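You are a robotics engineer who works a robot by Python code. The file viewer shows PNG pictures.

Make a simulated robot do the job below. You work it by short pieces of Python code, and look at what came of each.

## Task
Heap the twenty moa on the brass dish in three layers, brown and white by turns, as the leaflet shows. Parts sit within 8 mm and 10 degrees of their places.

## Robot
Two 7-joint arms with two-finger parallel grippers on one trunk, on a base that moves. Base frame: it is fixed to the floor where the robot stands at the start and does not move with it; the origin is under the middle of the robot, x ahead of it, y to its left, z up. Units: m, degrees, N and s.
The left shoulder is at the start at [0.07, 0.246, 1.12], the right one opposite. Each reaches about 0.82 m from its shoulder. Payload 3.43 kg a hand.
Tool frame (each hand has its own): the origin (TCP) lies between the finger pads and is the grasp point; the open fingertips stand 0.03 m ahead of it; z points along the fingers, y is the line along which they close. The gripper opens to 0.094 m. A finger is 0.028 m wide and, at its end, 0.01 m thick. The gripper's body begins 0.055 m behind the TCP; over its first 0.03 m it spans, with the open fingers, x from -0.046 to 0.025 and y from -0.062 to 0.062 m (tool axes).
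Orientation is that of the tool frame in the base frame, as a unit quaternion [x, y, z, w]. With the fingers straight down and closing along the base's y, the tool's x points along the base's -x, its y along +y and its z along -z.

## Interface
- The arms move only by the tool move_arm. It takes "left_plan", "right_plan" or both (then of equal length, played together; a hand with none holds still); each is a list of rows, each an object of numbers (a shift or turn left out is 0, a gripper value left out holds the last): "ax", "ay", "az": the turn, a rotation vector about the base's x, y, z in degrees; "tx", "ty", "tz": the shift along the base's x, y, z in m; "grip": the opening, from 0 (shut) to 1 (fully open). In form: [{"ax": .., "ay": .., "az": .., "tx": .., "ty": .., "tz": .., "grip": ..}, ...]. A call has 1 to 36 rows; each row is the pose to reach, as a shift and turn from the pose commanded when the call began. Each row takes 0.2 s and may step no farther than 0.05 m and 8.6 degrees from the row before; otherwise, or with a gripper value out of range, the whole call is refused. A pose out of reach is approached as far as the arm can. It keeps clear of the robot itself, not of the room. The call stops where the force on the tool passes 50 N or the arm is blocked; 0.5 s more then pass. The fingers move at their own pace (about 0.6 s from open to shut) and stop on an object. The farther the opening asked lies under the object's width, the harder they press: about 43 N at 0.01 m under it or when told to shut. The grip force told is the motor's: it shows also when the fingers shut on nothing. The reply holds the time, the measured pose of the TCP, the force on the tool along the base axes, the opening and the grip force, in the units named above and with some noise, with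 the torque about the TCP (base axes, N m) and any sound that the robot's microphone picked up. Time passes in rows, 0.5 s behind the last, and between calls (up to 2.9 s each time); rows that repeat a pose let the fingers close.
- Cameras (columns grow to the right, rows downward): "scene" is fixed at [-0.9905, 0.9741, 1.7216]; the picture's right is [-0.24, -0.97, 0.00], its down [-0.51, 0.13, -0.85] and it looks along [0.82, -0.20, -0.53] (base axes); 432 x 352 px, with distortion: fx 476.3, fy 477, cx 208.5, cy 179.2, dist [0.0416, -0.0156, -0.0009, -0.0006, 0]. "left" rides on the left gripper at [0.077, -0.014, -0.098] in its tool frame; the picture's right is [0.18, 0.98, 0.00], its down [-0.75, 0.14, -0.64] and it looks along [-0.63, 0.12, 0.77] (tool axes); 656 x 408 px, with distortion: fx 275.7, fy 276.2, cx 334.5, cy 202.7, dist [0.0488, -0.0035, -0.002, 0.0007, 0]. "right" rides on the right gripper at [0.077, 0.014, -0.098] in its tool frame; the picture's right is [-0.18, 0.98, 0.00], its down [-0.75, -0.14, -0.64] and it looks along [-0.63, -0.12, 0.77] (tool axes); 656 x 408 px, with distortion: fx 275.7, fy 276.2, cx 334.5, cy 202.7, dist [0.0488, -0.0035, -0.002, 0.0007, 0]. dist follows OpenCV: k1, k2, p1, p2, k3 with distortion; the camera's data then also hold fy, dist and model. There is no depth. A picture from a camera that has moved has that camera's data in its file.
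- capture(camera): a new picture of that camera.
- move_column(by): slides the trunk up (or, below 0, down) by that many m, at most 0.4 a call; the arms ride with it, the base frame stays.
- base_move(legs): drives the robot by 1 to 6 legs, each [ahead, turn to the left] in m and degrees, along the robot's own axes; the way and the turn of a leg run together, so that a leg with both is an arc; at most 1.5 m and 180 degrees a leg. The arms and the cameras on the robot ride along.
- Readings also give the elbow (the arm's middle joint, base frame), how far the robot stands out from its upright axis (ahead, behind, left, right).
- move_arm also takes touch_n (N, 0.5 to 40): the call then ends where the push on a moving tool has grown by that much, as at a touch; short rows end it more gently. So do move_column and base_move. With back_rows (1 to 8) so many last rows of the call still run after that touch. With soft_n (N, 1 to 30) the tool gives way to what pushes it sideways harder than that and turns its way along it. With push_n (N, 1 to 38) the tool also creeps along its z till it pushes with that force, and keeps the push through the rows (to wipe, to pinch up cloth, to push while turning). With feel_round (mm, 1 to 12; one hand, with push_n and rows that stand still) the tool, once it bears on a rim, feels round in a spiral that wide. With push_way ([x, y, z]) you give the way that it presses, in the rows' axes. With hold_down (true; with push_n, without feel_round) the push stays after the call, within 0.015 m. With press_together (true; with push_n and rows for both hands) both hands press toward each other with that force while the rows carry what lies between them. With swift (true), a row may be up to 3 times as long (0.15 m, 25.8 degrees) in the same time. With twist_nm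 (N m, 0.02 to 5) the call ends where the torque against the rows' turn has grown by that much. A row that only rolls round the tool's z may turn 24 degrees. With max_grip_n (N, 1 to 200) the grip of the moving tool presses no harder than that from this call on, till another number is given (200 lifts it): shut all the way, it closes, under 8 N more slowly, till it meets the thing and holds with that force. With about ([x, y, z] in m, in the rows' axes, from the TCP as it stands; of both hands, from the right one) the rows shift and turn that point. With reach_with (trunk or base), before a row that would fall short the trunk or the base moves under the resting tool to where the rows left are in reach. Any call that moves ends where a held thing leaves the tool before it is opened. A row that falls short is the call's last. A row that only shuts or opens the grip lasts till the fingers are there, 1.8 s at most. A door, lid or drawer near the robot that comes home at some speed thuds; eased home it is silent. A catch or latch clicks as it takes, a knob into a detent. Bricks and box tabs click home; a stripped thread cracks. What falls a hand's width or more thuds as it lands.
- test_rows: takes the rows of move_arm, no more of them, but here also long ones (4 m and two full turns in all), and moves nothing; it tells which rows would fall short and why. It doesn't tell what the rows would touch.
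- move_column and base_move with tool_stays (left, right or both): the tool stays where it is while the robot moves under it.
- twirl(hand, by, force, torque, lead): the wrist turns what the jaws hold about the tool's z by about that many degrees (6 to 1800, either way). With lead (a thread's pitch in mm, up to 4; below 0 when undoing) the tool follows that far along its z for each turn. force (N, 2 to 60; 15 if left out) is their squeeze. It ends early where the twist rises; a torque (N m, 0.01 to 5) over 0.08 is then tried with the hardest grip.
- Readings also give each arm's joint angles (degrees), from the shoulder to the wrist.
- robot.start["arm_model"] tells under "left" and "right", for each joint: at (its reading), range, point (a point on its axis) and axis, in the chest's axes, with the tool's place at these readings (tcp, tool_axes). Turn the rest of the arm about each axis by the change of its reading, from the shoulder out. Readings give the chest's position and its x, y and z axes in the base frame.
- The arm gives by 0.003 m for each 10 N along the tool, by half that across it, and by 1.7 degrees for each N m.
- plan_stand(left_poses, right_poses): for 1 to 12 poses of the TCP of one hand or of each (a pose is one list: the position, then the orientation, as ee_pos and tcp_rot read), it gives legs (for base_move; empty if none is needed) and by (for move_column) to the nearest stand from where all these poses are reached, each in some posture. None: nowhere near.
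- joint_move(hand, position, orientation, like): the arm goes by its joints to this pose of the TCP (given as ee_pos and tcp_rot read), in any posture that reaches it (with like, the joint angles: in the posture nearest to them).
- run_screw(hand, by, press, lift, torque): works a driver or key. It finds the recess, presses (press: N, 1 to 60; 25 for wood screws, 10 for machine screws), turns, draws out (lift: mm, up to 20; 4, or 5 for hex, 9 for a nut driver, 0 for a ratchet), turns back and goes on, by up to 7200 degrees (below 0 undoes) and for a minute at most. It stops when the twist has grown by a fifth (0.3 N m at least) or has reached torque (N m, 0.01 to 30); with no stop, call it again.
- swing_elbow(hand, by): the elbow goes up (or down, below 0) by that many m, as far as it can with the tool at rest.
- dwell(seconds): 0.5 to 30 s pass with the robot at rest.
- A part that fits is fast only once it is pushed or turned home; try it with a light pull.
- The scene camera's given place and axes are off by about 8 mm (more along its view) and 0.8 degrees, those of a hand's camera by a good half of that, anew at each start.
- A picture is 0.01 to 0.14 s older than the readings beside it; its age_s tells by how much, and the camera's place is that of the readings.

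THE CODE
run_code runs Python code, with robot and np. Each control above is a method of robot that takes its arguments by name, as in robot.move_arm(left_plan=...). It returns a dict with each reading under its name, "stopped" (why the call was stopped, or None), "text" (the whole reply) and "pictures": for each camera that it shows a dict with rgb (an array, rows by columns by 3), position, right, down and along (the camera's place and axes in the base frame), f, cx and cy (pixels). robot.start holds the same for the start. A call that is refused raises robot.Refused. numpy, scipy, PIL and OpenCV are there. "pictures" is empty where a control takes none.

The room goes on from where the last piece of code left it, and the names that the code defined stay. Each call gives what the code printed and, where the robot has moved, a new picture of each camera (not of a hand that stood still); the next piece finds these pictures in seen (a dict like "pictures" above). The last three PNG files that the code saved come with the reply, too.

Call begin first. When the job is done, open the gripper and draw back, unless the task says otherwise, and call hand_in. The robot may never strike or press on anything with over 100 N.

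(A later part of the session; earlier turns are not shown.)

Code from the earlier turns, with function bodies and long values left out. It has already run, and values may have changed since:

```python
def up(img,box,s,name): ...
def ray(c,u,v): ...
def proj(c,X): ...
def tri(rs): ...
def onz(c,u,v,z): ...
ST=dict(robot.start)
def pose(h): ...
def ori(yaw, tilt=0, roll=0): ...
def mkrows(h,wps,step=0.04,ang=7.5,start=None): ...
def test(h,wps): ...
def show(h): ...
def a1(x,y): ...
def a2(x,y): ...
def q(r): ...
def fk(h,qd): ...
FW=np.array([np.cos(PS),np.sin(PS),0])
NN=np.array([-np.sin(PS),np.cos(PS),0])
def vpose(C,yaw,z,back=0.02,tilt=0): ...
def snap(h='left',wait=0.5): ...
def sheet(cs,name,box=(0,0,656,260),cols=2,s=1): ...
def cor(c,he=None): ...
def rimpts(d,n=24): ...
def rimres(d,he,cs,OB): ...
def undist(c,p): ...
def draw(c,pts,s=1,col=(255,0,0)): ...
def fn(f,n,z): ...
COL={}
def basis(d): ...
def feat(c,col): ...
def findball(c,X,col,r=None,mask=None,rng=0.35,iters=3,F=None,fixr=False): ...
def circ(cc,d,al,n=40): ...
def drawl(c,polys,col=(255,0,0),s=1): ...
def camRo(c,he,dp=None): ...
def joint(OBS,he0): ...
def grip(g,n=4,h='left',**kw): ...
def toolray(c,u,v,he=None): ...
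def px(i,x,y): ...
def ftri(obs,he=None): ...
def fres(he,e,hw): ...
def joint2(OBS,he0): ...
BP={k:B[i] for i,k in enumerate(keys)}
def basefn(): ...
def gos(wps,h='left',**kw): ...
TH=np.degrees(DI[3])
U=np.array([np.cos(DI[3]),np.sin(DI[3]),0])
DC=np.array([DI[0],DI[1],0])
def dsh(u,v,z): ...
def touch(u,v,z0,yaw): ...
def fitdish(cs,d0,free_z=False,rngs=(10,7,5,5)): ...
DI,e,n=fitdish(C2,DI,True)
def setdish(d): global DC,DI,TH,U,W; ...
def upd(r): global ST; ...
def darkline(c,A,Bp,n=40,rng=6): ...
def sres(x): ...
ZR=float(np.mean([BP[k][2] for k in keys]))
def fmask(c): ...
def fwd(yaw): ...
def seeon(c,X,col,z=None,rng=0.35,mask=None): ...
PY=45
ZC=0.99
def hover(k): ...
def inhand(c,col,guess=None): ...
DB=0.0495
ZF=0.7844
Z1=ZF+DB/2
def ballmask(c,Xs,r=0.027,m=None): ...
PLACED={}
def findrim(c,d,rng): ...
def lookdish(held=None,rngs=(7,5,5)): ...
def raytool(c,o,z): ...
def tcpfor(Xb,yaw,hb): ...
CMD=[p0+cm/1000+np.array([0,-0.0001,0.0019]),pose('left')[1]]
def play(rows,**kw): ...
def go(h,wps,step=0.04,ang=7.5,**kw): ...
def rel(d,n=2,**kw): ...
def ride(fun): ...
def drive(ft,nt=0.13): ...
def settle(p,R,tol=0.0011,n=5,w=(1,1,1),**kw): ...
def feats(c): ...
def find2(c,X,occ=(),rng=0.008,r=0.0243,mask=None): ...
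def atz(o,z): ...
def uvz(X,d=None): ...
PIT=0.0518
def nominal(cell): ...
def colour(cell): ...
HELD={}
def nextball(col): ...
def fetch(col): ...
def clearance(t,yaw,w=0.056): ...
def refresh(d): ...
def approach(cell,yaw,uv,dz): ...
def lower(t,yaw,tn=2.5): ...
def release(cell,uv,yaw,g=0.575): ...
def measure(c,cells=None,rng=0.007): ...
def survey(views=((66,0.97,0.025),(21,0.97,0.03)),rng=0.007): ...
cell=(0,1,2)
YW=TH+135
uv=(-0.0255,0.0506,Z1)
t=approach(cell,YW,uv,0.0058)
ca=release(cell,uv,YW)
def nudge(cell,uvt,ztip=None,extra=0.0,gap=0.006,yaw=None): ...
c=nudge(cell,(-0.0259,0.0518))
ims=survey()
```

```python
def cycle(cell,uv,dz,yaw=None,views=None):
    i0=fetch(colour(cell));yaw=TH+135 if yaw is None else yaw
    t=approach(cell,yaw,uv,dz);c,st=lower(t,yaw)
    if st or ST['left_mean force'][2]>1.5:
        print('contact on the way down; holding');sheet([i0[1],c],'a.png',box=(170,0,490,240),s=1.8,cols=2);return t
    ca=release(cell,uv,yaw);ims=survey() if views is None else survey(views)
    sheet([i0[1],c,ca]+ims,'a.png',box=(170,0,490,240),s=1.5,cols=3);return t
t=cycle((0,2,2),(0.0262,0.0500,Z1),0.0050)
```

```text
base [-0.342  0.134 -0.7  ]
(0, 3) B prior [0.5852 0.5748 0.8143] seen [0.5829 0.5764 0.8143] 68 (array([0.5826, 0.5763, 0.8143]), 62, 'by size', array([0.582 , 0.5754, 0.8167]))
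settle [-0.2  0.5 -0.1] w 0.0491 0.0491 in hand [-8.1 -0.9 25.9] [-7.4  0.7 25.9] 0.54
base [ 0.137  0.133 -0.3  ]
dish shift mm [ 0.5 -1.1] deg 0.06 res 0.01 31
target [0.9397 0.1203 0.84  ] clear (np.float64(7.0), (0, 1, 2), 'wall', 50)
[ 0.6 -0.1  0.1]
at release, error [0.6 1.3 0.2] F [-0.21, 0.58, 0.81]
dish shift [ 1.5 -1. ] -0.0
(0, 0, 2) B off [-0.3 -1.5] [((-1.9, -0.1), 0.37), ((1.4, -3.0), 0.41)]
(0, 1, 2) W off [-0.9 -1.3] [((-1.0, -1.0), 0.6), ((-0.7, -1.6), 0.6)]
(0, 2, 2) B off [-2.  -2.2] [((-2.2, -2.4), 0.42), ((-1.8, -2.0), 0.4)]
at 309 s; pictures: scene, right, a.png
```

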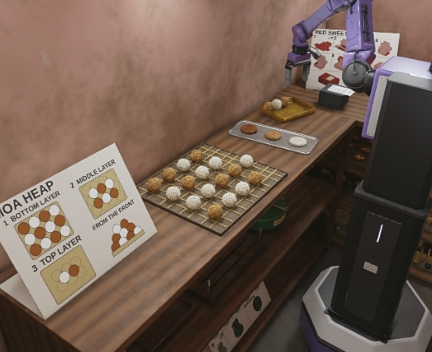

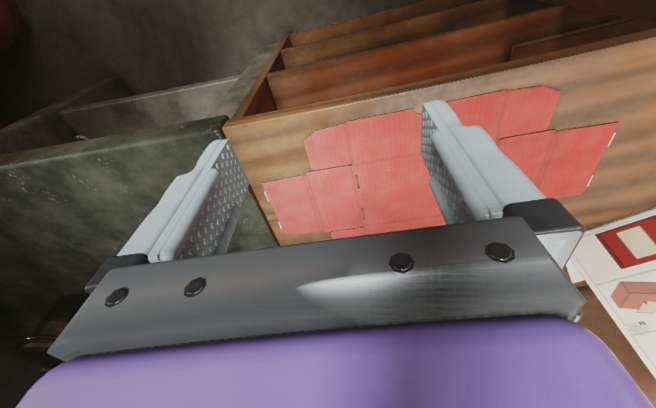

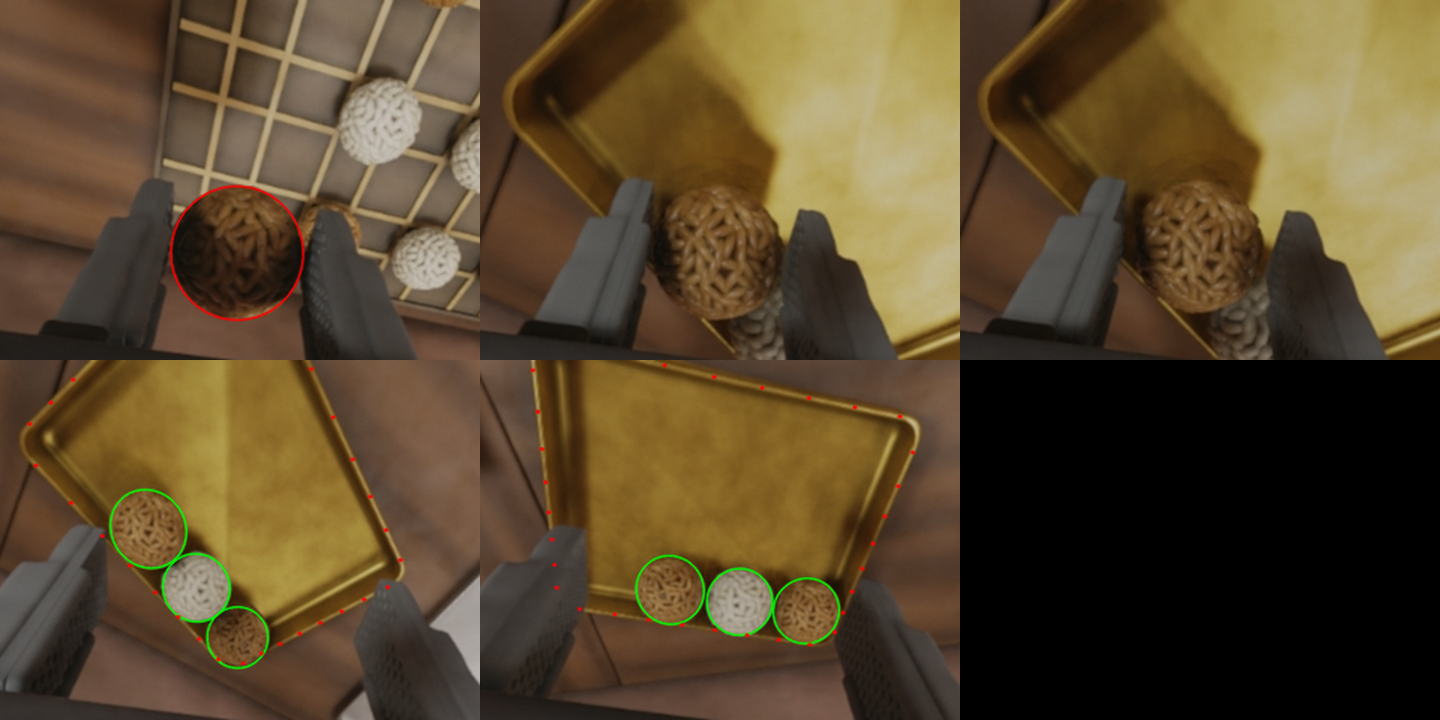

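```python
def lower(t,yaw,tn=2.5):
    upd(robot.dwell(seconds=1.0));F0=np.array(ST['left_mean force'])
    r=go('left',[(t+[0,0,0.025],ori(yaw),None,0.008),(t,ori(yaw),None,0.003)],touch_n=tn)
    c=snap(wait=1.0);dF=np.array(ST['left_mean force'])-F0;c['dF']=dF
    print('at release, error',((c['tcp'][0]-t)*1000).round(1),'dF',dF.round(2));return c,(r['stopped'] or np.linalg.norm(dF)>2.0)
def cycle(cell,uv,dz,yaw=None,views=None):
    i0=fetch(colour(cell));yaw=TH+135 if yaw is None else yaw
    t=approach(cell,yaw,uv,dz);c,st=lower(t,yaw)
    if st:
        print('contact on the way down; holding');sheet([i0[1],c],'a.png',box=(170,0,490,240),s=1.8,cols=2);return t
    ca=release(cell,uv,yaw);ims=survey() if views is None else survey(views)
    sheet([i0[1],c,ca]+ims,'a.png',box=(170,0,490,240),s=1.5,cols=3);return t
t=cycle((0,3,2),(0.0757,0.0503,Z1),0.0060)
```

```text
base [-0.37   0.135 -0.2  ]
(0, 1) W prior [0.4559 0.4664 0.8143] seen [0.4571 0.466  0.8143] 58 (array([0.4579, 0.4657, 0.8143]), 41, 'by size', array([0.4573, 0.4648, 0.8167]))
settle [-0.1  0.5 -0.5] w 0.049 0.049 in hand [-2.3 -1.3 27. ] [-4.3  1.9 27. ] 0.41
base [0.149 0.139 0.1  ]
dish shift mm [ 0.3 -1.2] deg -0.0 res 0.01 30
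target [0.9604 0.078  0.8421] clear (np.float64(0.9), (0, 2, 2), 'wall', 62)
[ 0.2 -0.5  0.2]
at release, error [ 0.8 -0.9 -0.5] dF [-0.35 -0.2  -0.09]
dish shift [ 1.5 -0.5] 0.11
(0, 0, 2) B off [ 1.3 -2.6] [((1.4, -2.7), 0.36), ((1.2, -2.4), 0.41)]
(0, 1, 2) W off [-0.7 -1.5] [((-0.5, -1.7), 0.6), ((-0.9, -1.3), 0.61)]
(0, 2, 2) B off [-1.8 -2. ] [((-2.0, -2.2), 0.42), ((-1.5, -1.8), 0.42)]
(0, 3, 2) W off [-3.1 -2. ] [((-2.8, -2.4), 0.65), ((-3.3, -1.5), 0.58)]
at 346 s; pictures: scene, right, a.png
```

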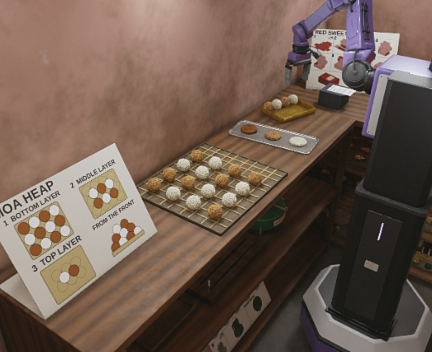

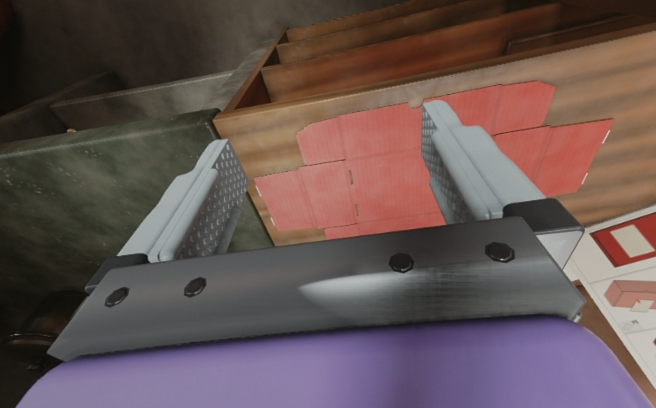

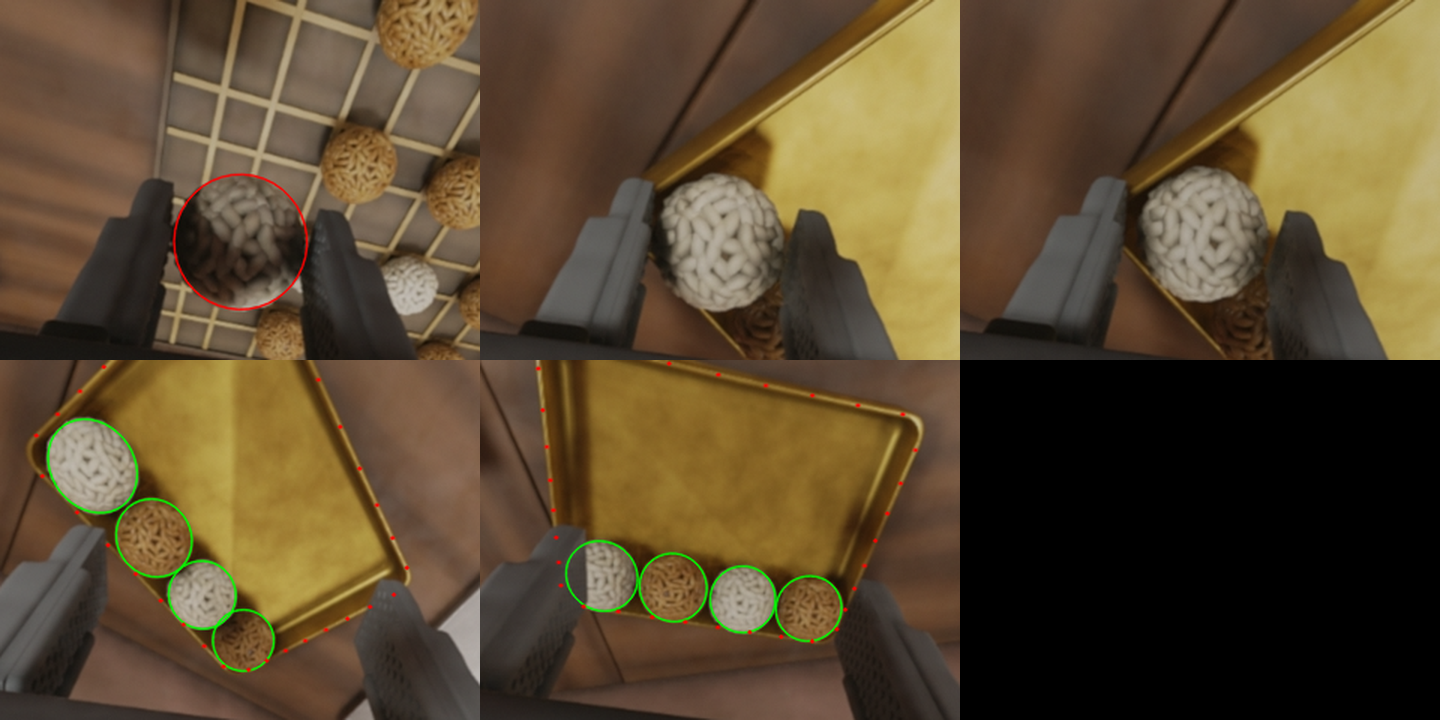

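```python
OFF=0.0065
t=cycle((0,0,1),(-0.0765,-0.0008,Z1),0.0058)
```

```text
base [-0.445  0.136  0.1  ]
(1, 2) W prior [0.466  0.5839 0.8143] seen [0.4654 0.5828 0.8143] 36 (array([0.4693, 0.5837, 0.8143]), 19, 'by size', array([0.4699, 0.5845, 0.8123]))
settle [-1.4  0.8  0. ] w 0.0492 0.0492 in hand [-6.3  1.6 26.2] [-4.2 -0.7 26.2] 0.35
base [0.14  0.138 0.9  ]
dish shift mm [0.4 0.2] deg -0.14 res 0.05 27
target [0.857  0.199  0.8411] clear (np.float64(1.9), (0, 0, 2), 'wall', 60)
[-0.3  1.  -0.4]
at release, error [ 2.8 -0.8  0.8] dF [-0.53 -0.02  0.28]
dish shift [ 0.3 -0.5] -0.04
(0, 0, 2) B off [0.6 0.2] [((-0.3, 0.5), 0.36), ((1.4, -0.2), 0.41)]
(0, 1, 2) W off [-0.9 -1.3] [((-1.0, -1.2), 0.6), ((-0.7, -1.5), 0.6)]
(0, 2, 2) B off [-1.9 -1.8] [((-2.0, -1.6), 0.43), ((-1.8, -2.0), 0.42)]
(0, 3, 2) W off [-3.  -1.9] [((-2.6, -1.9), 0.64), ((-3.4, -1.8), 0.59)]
(0, 0, 1) W off [ 2.5 -1.2] [((2.6, -1.3), 0.58), ((2.4, -1.0), 0.61)]
at 389 s; pictures: scene, right, a.png
```

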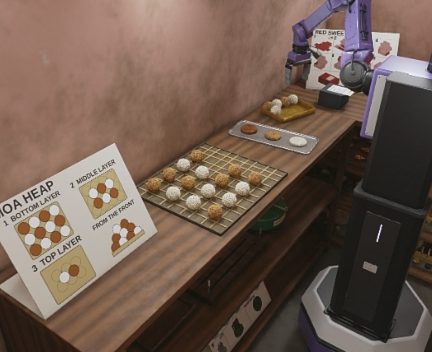

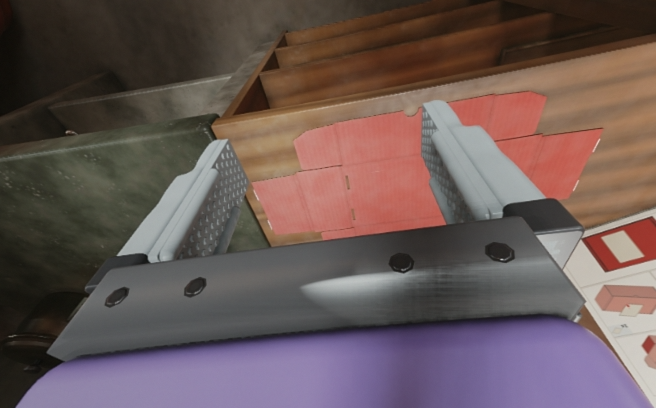

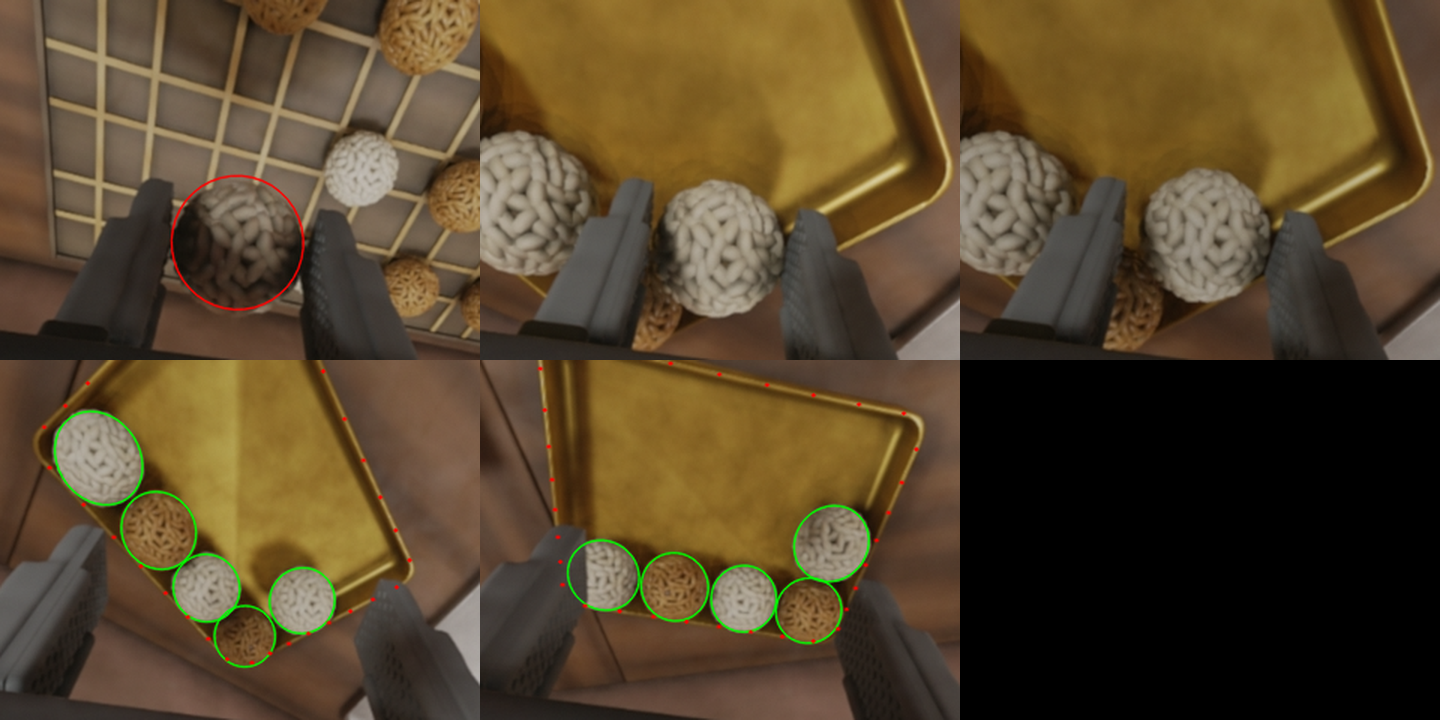

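```python
def hover(k):
    X=BP[k].copy();X[2]=ZR
    f0,n0,_=basefn();p,_=pose('left');rf=0.31 if X@NN>0.6 else 0.35
    gos([(np.r_[p[:2],max(p[2],ZC)],None),(fn(f0+rf,min(X@NN-0.01,0.76),ZC),ori(PY),0.68)])
    drive(X@FW-rf)
    if ST['left_elbow'][2]<1.25: ride(lambda:upd(robot.swing_elbow(hand='left',by=1.32-ST['left_elbow'][2])))
    gos([(X+[0,0,0.115]-fwd(PY)*OFF,ori(PY),0.68)])
    c=snap();o1=find2(c,X,rng=0.012);X1=atz(o1,ZR);assert not o1['edge'] and o1['sc']>0.3,(o1,X1)
    est=[X1];Xb,ob=seeon(c,X1,COL[k],rng=0.2)
    if ob and ob['n']>40: est.append(Xb)
    t=X1+[0,0,0.075]-fwd(PY)*OFF;gos([(t,ori(PY),0.68)])
    c2=snap();o2=find2(c2,X1,rng=0.006);est.append(atz(o2,ZR));Xb,ob=seeon(c2,X1,COL[k],rng=0.2)
    if ob and ob['n']>40: est.append(Xb)
    Xm=np.median(est,0);print(k,COL[k],'vs prior',((Xm-X)[:2]*1000).round(1),'spread',(np.std(est,0)[:2]*1000).round(1),len(est))
    return Xm,None
def heldx(c):
    p,r=c['tcp'];zt=HELD['hb'][2];o=find2(c,p+r.apply([-OFF,0,zt]),rng=0.006);return raytool(c,o,zt)[0]
_fetch=fetch
def fetch(col):
    ims=_fetch(col);HELD['xs']=[heldx(c) for c in ims];return ims
def approach(cell,yaw,uv,dz,minclear=0.5):
    assert colour(cell)==HELD['col']
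    drive(0.15)
    if ST['left_elbow'][2]<1.25: ride(lambda:upd(robot.swing_elbow(hand='left',by=1.32-ST['left_elbow'][2])))
    gos([(np.r_[vpose(DC,yaw,0,0.0)[0][:2],ZC],ori(yaw))])
    c1,d,e,n=lookdish(HELD['hb']);HELD['xs'].append(heldx(c1))
    assert np.linalg.norm((d-DI)[:2])<0.004 and abs(d[3]-DI[3])<0.025 and n>15,'dish?'
    def tgt():
        hb=HELD['hb'];hb[0]=np.median(HELD['xs']);t=tcpfor(dsh(uv[0],uv[1],0),yaw,hb);t[2]=uv[2]+hb[2]+dz;return t
    t=tgt();assert clearance(t,yaw)[3]>4
    gos([(t+[0,0,0.085],ori(yaw),None,0.03)]);HELD['xs'].append(heldx(snap()))
    gos([(t+[0,0,0.05],ori(yaw),None,0.02)]);HELD['xs'].append(heldx(snap()));t=tgt()
    cl=clearance(t,yaw);print('xs',np.round(np.array(HELD['xs'])*1000,1),'clear',cl);assert cl[0]>minclear
    settle(t+[0,0,0.05],ori(yaw),w=(1,1,0.3))
    return t
t=cycle((0,1,1),(-0.0248,-0.0003,Z1),0.0015)
```

```text
base [-0.486  0.122  2.1  ]
(1, 0) B vs prior [-3.2 -0.5] spread [0.4 0.4] 4
settle [ 0.6 -1.  -0.2] w 0.0492 0.0492 in hand [-6.  -0.1 26.6] [-7.9 -2.7 26.6] 0.56
base [0.152 0.125 0.1  ]
dish shift mm [ 0.4 -0.9] deg 0.08 res 0.02 28
xs [-6.  -7.9 -5.5 -7.  -6.3] clear (np.float64(2.6), (0, 0, 1), 'wall', 78)
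at release, error [ 0.6 -0.9  0.3] dF [0.13 0.19 0.42]
dish shift [0.2 0.3] -0.03
(0, 0, 2) B off [0.1 0.6] [((-1.3, 1.1), 0.37), ((1.5, 0.1), 0.4)]
(0, 1, 2) W off [-0.9 -0.9] [((-1.2, -1.0), 0.6), ((-0.6, -0.8), 0.6)]
(0, 2, 2) B off [-1.8 -1.4] [((-2.2, -1.9), 0.44), ((-1.4, -0.9), 0.41)]
(0, 3, 2) W off [-3.  -1.6] [((-2.6, -1.4), 0.64), ((-3.4, -1.7), 0.59)]
(0, 0, 1) W off [ 1.7 -1.1] [((1.4, -1.2), 0.58), ((1.9, -1.1), 0.61)]
(0, 1, 1) B off [1.3 0.4] [((1.3, 0.0), 0.39), ((1.2, 0.7), 0.42)]
at 434 s; pictures: scene, right, a.png
```

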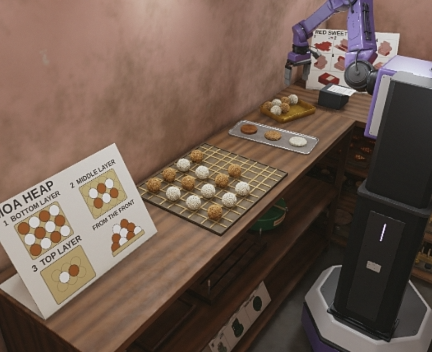

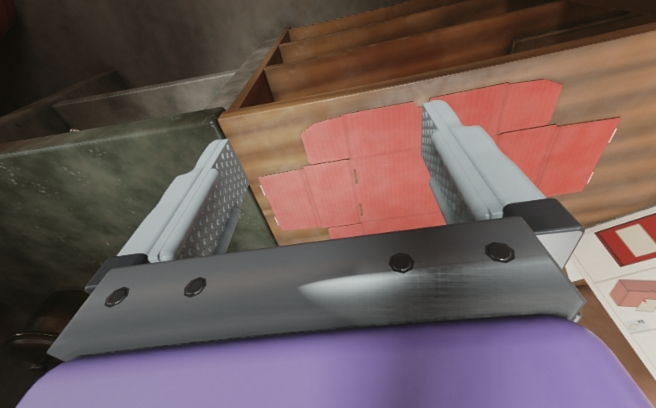

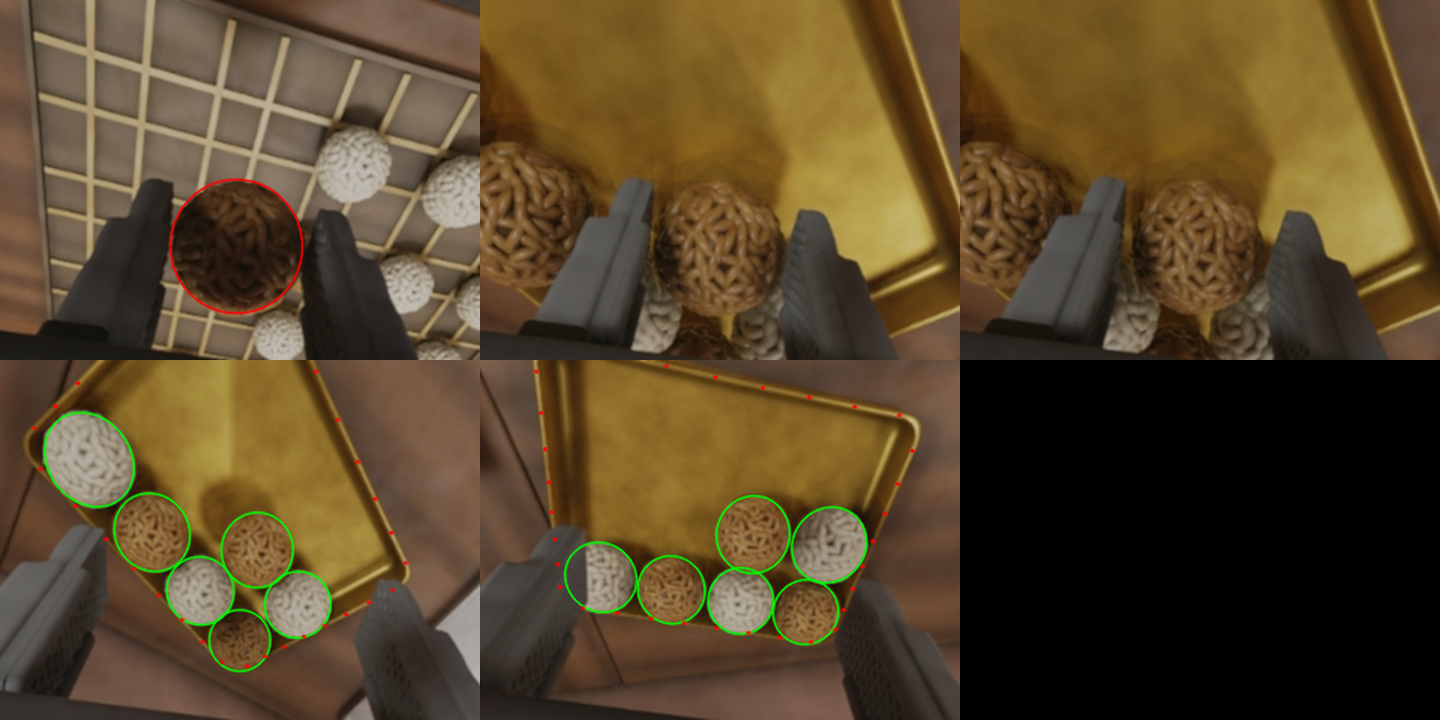

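```python
t=cycle((0,2,1),(0.0256,-0.0002,Z1),0.0015)
```

```text
base [-0.579  0.124  0.1  ]
(2, 0) W vs prior [ 5.1 -2.6] spread [0.4 0.6] 3
settle [ 0.5 -0.2 -0.1] w 0.049 0.049 in hand [-5.9  0.7 25.6] [-4.7 -1.1 25.6] 0.41
base [0.148 0.127 0.3  ]
dish shift mm [0.3 0.8] deg 0.11 res 0.02 28
xs [-5.9 -4.7 -5.3 -6.5 -6.4] clear (np.float64(3.1), (0, 1, 1), 'wall', 94)
at release, error [-1.1 -0.7 -0.4] dF [-0.09  0.03 -0.51]
dish shift [0.6 1.1] -0.09
(0, 0, 2) B off [0.7 0.1] [((0.5, 0.3), 0.37), ((0.9, -0.1), 0.41)]
(0, 1, 2) W off [-0.7 -1.1] [((-0.6, -1.2), 0.6), ((-0.9, -0.9), 0.6)]
(0, 2, 2) B off [-1.5 -1.6] [((-1.6, -1.8), 0.43), ((-1.4, -1.4), 0.42)]
(0, 3, 2) W off [-3.1 -1.9] [((-2.6, -2.0), 0.64), ((-3.6, -1.9), 0.58)]
(0, 0, 1) W off [ 2.2 -1.2] [((2.1, -1.3), 0.59), ((2.3, -1.2), 0.61)]
(0, 1, 1) B off [1.7 0. ] [((1.8, -0.5), 0.4), ((1.7, 0.5), 0.43)]
(0, 2, 1) W off [ 1.2 -2. ] [((1.4, -2.2), 0.63), ((1.1, -1.8), 0.62)]
at 477 s; pictures: scene, a.png
```

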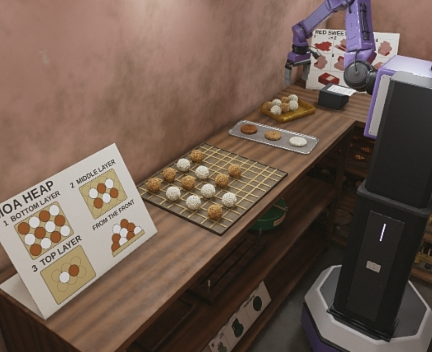

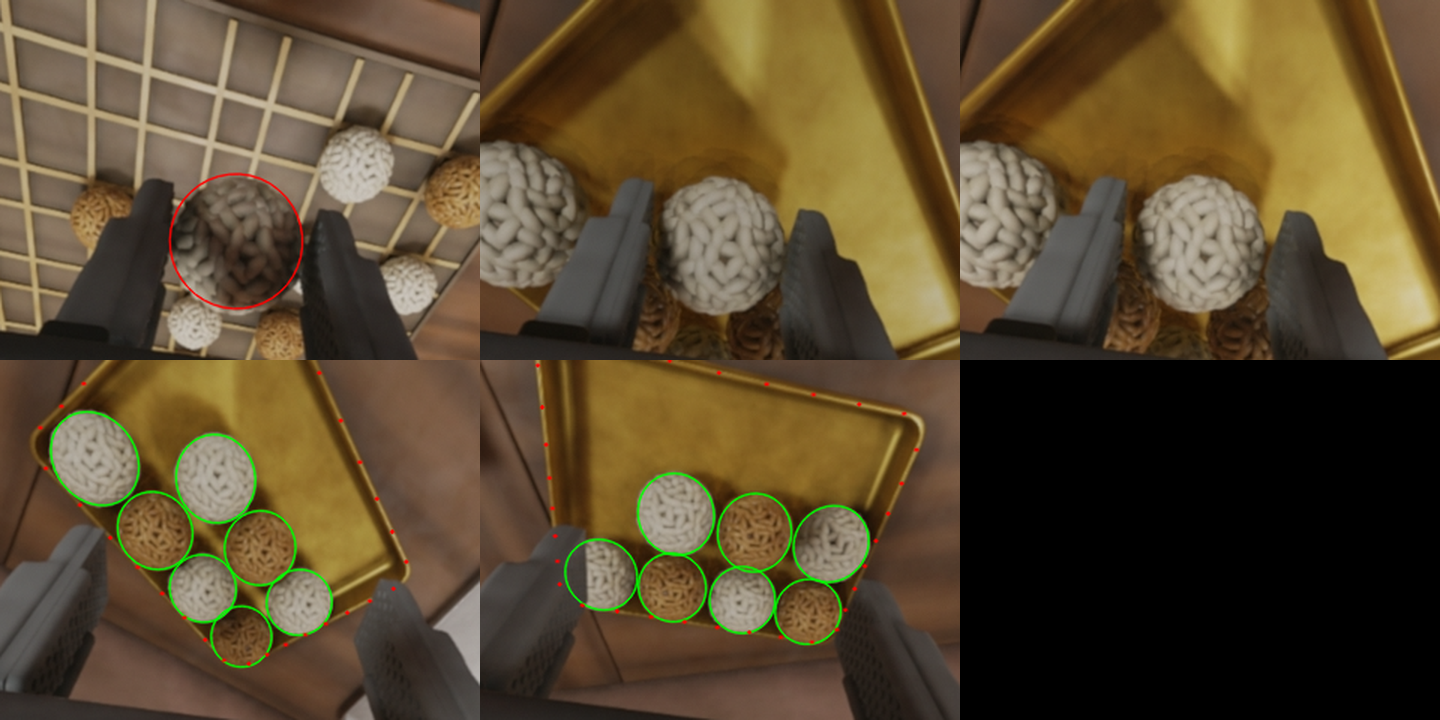

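```python
c=nudge((0,2,1),(0.0247,0.0008));ims=survey();sheet(ims,'b.png',box=(170,0,490,240),s=1.5,cols=2)
t=cycle((0,3,1),(0.0760,0.0,Z1),0.0058)
```

```text
nudge yaw 62.9 by 3.7 clear (np.float64(5.5), (0, 2, 1), 'wall', 134)
end error [-0.  -0.1 -0.3] [0.14, -0.34, -0.28]
dish shift [ 0.5 -0.2] -0.05
(0, 0, 2) B off [0.6 0.3] [((-0.1, 0.7), 0.37), ((1.3, -0.1), 0.39)]
(0, 1, 2) W off [-0.8 -0.8] [((-0.7, -1.1), 0.6), ((-0.8, -0.6), 0.6)]
(0, 2, 2) B off [-1.9 -0.3] [((-2.1, -0.4), 0.43), ((-1.8, -0.2), 0.42)]
(0, 3, 2) W off [-3.3 -1.8] [((-2.7, -1.9), 0.64), ((-3.9, -1.6), 0.58)]
(0, 0, 1) W off [ 2.1 -1.4] [((2.0, -1.6), 0.59), ((2.2, -1.2), 0.61)]
(0, 1, 1) B off [ 0.5 -0.1] [((0.5, -0.2), 0.41), ((0.4, 0.1), 0.43)]
(0, 2, 1) W off [-1.   1.1] [((-0.9, 1.1), 0.63), ((-1.1, 1.2), 0.62)]
base [-0.454  0.123  0.8  ]
(1, 1) B vs prior [-0.7 -0.3] spread [0.5 0.2] 4
settle [-0.6 -0.   0.2] w 0.0489 0.0489 in hand [-5.9  0.7 25.3] [-8.5 -0.1 25.3] 0.57
base [0.16  0.133 1.4  ]
dish shift mm [ 0.6 -0.6] deg 0.03 res 0.01 26
xs [-5.9 -8.5 -5.  -5.5 -6.1] clear (np.float64(3.7), (0, 3, 2), 'wall', 111)
STOPPED: stopped in row 12 (left hand): the force on the tool changed by as much as was asked; the commanded pose now lies on the row's line, as far along as the tool got
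at release, error [ 1.2 -2.2 -0.4] dF [-0.39  1.28  0.47]
contact on the way down; holding
at 524 s; pictures: scene, right, left, b.png, a.png
```

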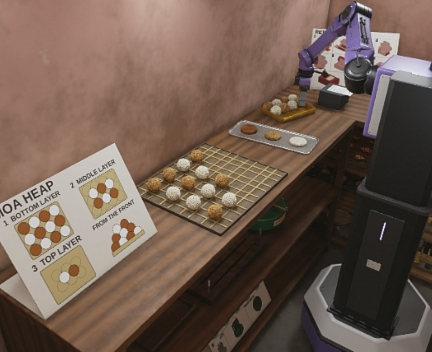

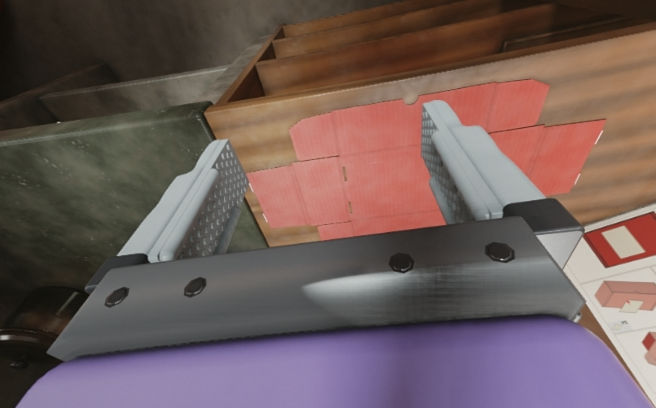

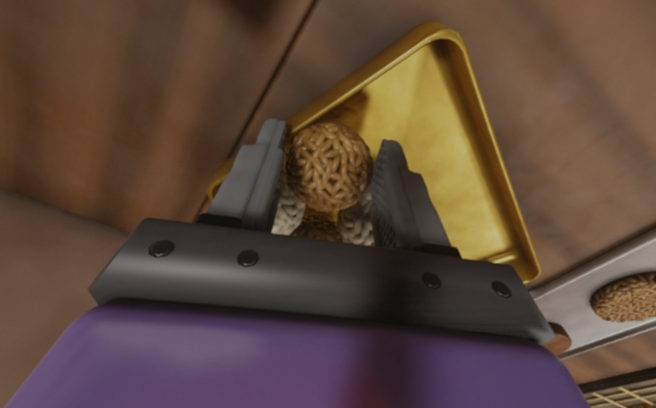

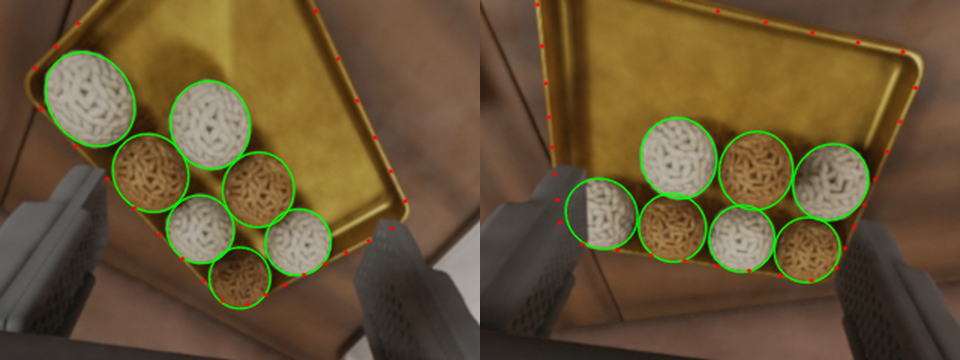

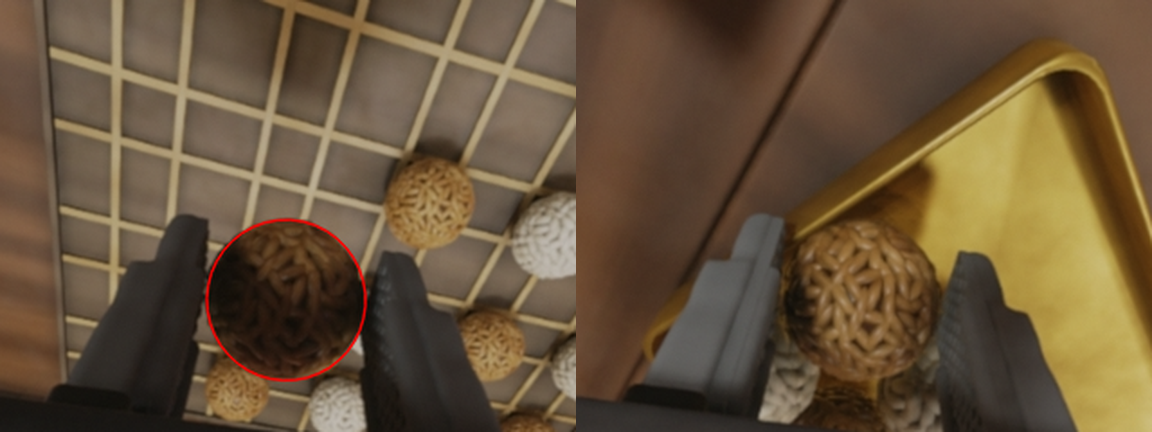

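```python
rel(-U*0.0015+np.array([0,0,0.0013]));upd(robot.dwell(seconds=1.0));print(((pose('left')[0]-t)*1000).round(1),ST['left_mean force'])
ca=release((0,3,1),(0.076,0,Z1),TH+135);ims=survey();sheet([ca]+ims,'a.png',box=(170,0,490,240),s=1.8,cols=3)
```

```text
[ 0.  -1.8  1.7] [-0.11, 0.1, -0.03]
dish shift [ 0.2 -0.5] -0.06
(0, 0, 2) B off [0.3 0.3] [((-0.9, 0.9), 0.37), ((1.5, -0.4), 0.39)]
(0, 1, 2) W off [-0.9 -0.9] [((-1.1, -0.5), 0.59), ((-0.7, -1.3), 0.6)]
(0, 2, 2) B off [-2.3  0.1] [((-2.7, 0.4), 0.43), ((-1.9, -0.3), 0.42)]
(0, 3, 2) W off [-2.1  0.5] [((-2.1, 0.5), 0.65)]
(0, 0, 1) W off [ 1.7 -1.3] [((1.2, -1.1), 0.58), ((2.1, -1.4), 0.62)]
(0, 1, 1) B off [0.3 0.1] [((0.1, 0.2), 0.4), ((0.5, -0.1), 0.43)]
(0, 2, 1) W off [-1.1  1.3] [((-1.3, 1.5), 0.63), ((-1.0, 1.1), 0.63)]
(0, 3, 1) B off [-2.2  1.7] [((-2.3, 2.5), 0.47), ((-2.2, 0.8), 0.44)]
at 534 s; pictures: scene, left, a.png
```

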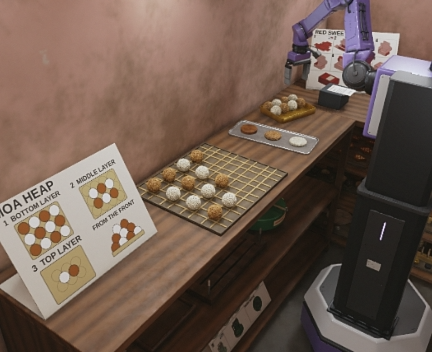

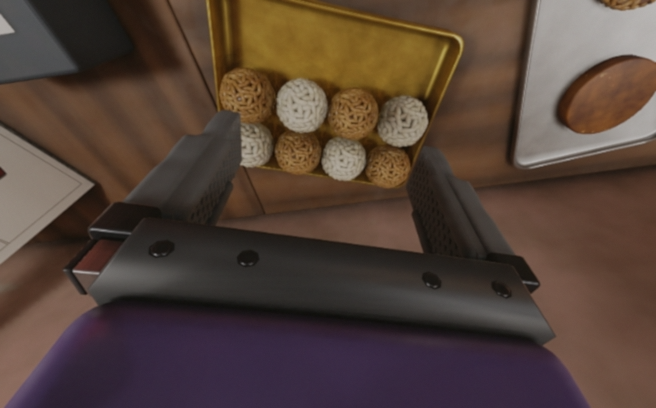

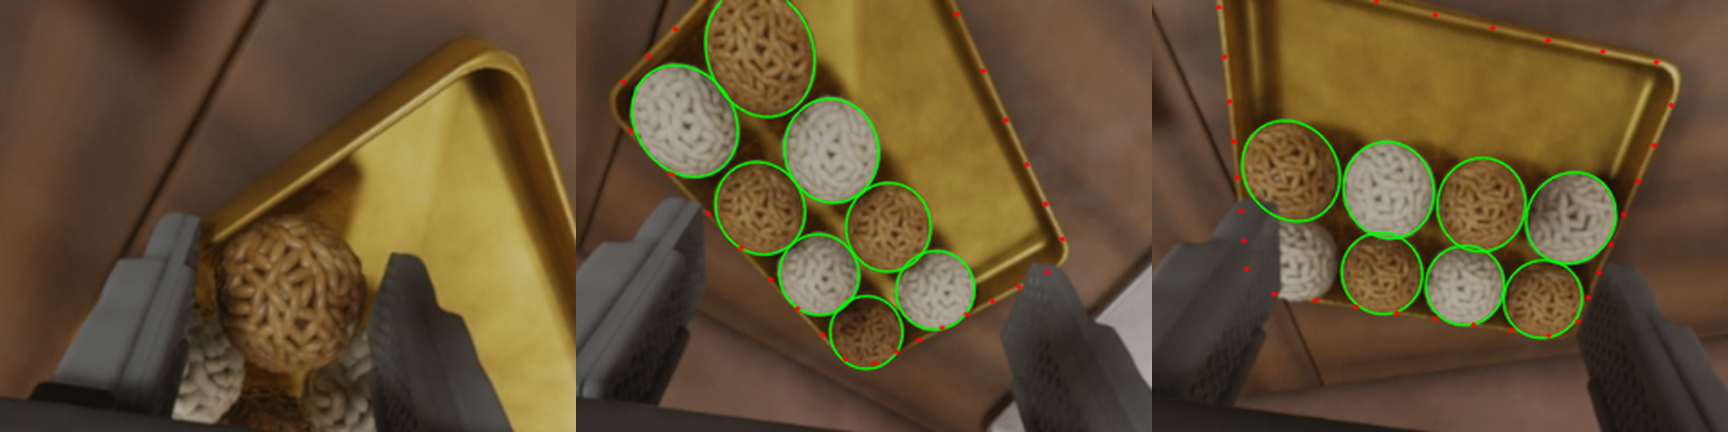

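```python
DB=0.050;Z1=ZF+DB/2;DZ=np.sqrt(DB**2-PIT**2/2)
for b in PLACED.values(): b['uv'][2]=Z1
refresh(DI)
def approach(cell,yaw,uv,dz,minclear=0.5):
    assert colour(cell)==HELD['col']
    drive(0.15)
    if ST['left_elbow'][2]<1.25: ride(lambda:upd(robot.swing_elbow(hand='left',by=1.32-ST['left_elbow'][2])))
    gos([(np.r_[vpose(DC,yaw,0,0.02)[0][:2],ZC],ori(yaw))])
    c1,d,e,n=lookdish(HELD['hb']);HELD['xs'].append(heldx(c1))
    assert np.linalg.norm((d-DI)[:2])<0.004 and abs(d[3]-DI[3])<0.025 and n>12,'dish?'
    edge=cell[0]==0 and (cell[1] in(0,3) or cell[2] in(0,2))
    def tgt():
        hb=HELD['hb'];hb[0]=np.median(HELD['xs']);t=tcpfor(dsh(uv[0],uv[1],0),yaw,hb);t[2]=0.8417 if edge else uv[2]+hb[2]+dz;return t
    t=tgt();assert clearance(t,yaw)[3]>4
    gos([(t+[0,0,0.085],ori(yaw),None,0.03)]);HELD['xs'].append(heldx(snap()))
    gos([(t+[0,0,0.05],ori(yaw),None,0.02)]);HELD['xs'].append(heldx(snap()));t=tgt()
    cl=clearance(t,yaw);print('xs',np.round(np.array(HELD['xs'])*1000,1),'clear',cl);assert cl[0]>minclear
    settle(t+[0,0,0.05],ori(yaw),w=(1,1,0.3))
    return t
VW=((66,0.99,0.055),(21,0.97,0.045))
c=nudge((0,0,1),(-0.0775,0.0013))
t=cycle((0,0,0),(-0.0765,-0.0503,Z1),0.006,views=VW)
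```

```text
nudge yaw 51.1 by 2.9 clear (np.float64(5.3), (0, 1, 1), 'wall', 111)
end error [-0.6  0.2  0.4] [-1.25, -2.07, 0.27]
base [-0.434  0.122  0.8  ]
(1, 3) B vs prior [1.4 0.7] spread [1.  0.7] 4
settle [-0.1 -0.  -0.8] w 0.0492 0.0492 in hand [-5.7 -0.9 26.2] [-6.6 -0.4 26.2] 0.56
base [0.159 0.137 1.8  ]
dish shift mm [ 0.  -0.7] deg 0.1 res 0.02 31
xs [-5.7 -6.6 -6.1 -7.  -6.6] clear (np.float64(4.8), (0, 0, 1), 'wall', 107)
at release, error [-0.3 -0.8  1.4] dF [-0.07  0.06 -0.36]
dish shift [-0.3  0. ] 0.0
(0, 0, 2) B off [0.7 0.1] [((-0.1, 0.6), 0.36), ((1.5, -0.3), 0.39)]
(0, 1, 2) W off [-0.5 -1.3] [((-0.5, -1.2), 0.58), ((-0.4, -1.3), 0.6)]
(0, 2, 2) B off [-1.9 -0.1] [((-1.9, 0.3), 0.39), ((-1.9, -0.5), 0.42)]
(0, 3, 2) W off [-2.4 -0.3] [((-2.0, -0.4), 0.65), ((-2.9, -0.2), 0.57)]
(0, 0, 1) W off [0.4 1. ] [((0.0, 0.9), 0.55), ((0.8, 1.2), 0.61)]
(0, 1, 1) B off [0.5 0.1] [((0.3, 0.1), 0.39), ((0.7, 0.2), 0.43)]
(0, 2, 1) W off [-1.1  1.3] [((-1.1, 1.3), 0.62), ((-1.1, 1.3), 0.63)]
(0, 3, 1) B off [-1.8  1.3] [((-1.8, 1.8), 0.47), ((-1.7, 0.9), 0.43)]
(0, 0, 0) B off [1.4 2.8] [((1.5, 3.1), 0.38), ((1.4, 2.4), 0.47)]
at 587 s; pictures: scene, right, left, a.png
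```

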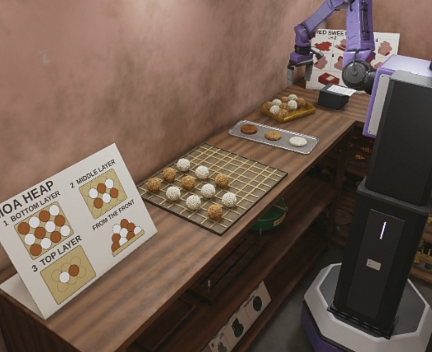

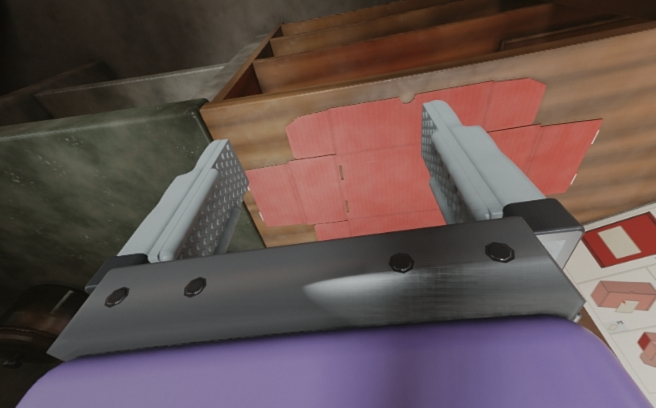

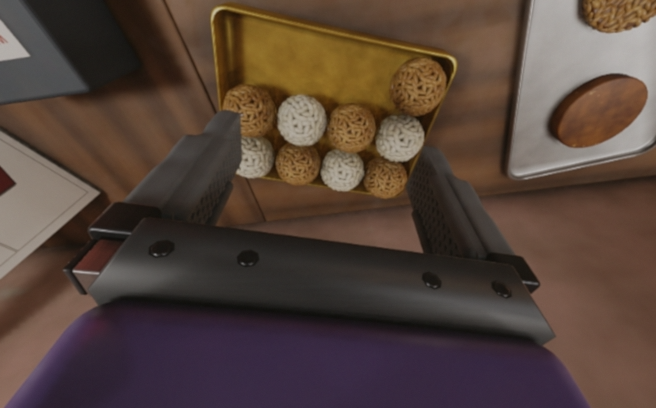

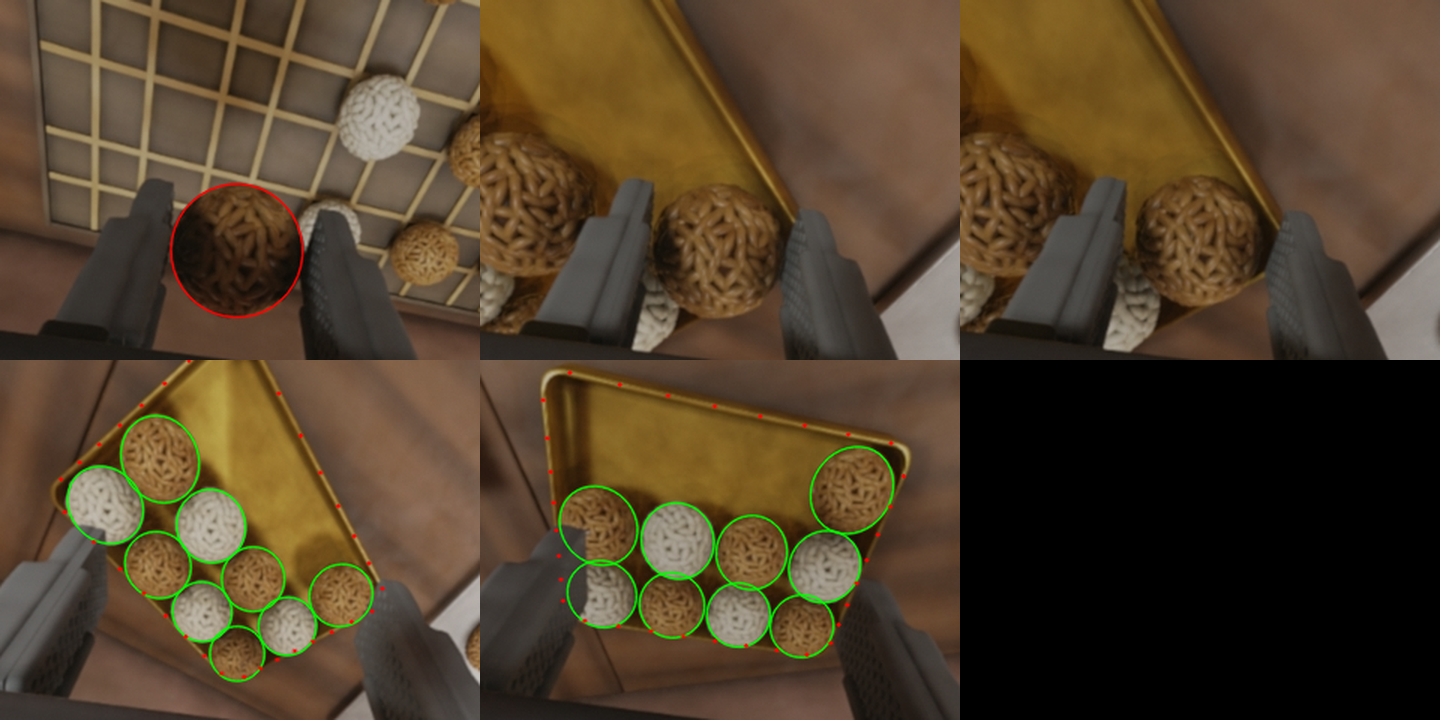

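```python
t=cycle((0,1,0),(-0.0258,-0.0505,Z1),0.006,views=VW)
```

```text
base [-0.505  0.129  1.   ]
(2, 2) W vs prior [-0.7 -0.6] spread [0.4 0.2] 2
settle [0.3 0.6 0.1] w 0.0493 0.0493 in hand [-4.4  1.8 25.9] [-6.5 -3.3 25.9] 0.37
base [0.161 0.142 1.4  ]
dish shift mm [ 0.9 -0.2] deg -0.02 res 0.02 28
xs [-4.4 -6.5 -7.1 -7.1 -7. ] clear (np.float64(3.6), (0, 1, 1), 'wall', 125)
at release, error [-1.  -0.3  0.9] dF [-0.39 -0.34  0.29]
dish shift [ 0.4 -0.9] -0.02
(0, 0, 2) B off [0.1 0.2] [((-0.8, 0.8), 0.35), ((0.9, -0.3), 0.4)]
(0, 1, 2) W off [-0.7 -0.8] [((-0.8, -0.9), 0.58), ((-0.6, -0.8), 0.6)]
(0, 2, 2) B off [-2.1 -0.1] [((-2.2, 0.3), 0.4), ((-2.0, -0.6), 0.41)]
(0, 3, 2) W off [-2.  -0.2] [((-2.0, -0.2), 0.65)]
(0, 0, 1) W off [0.4 1.2] [((0.2, 0.7), 0.55), ((0.5, 1.7), 0.61)]
(0, 1, 1) B off [ 0.4 -0.1] [((0.3, -0.2), 0.4), ((0.5, 0.1), 0.44)]
(0, 2, 1) W off [-1.1  1.3] [((-1.1, 1.3), 0.62), ((-1.1, 1.3), 0.63)]
(0, 3, 1) B off [-1.6  1.3] [((-1.5, 1.9), 0.47), ((-1.6, 0.7), 0.43)]
(0, 0, 0) B off [1.  2.6] [((1.4, 2.8), 0.4), ((0.6, 2.4), 0.48)]
(0, 1, 0) W off [2.6 0.7] [((3.1, 0.5), 0.6), ((2.1, 0.9), 0.64)]
at 627 s; pictures: scene, a.png
```

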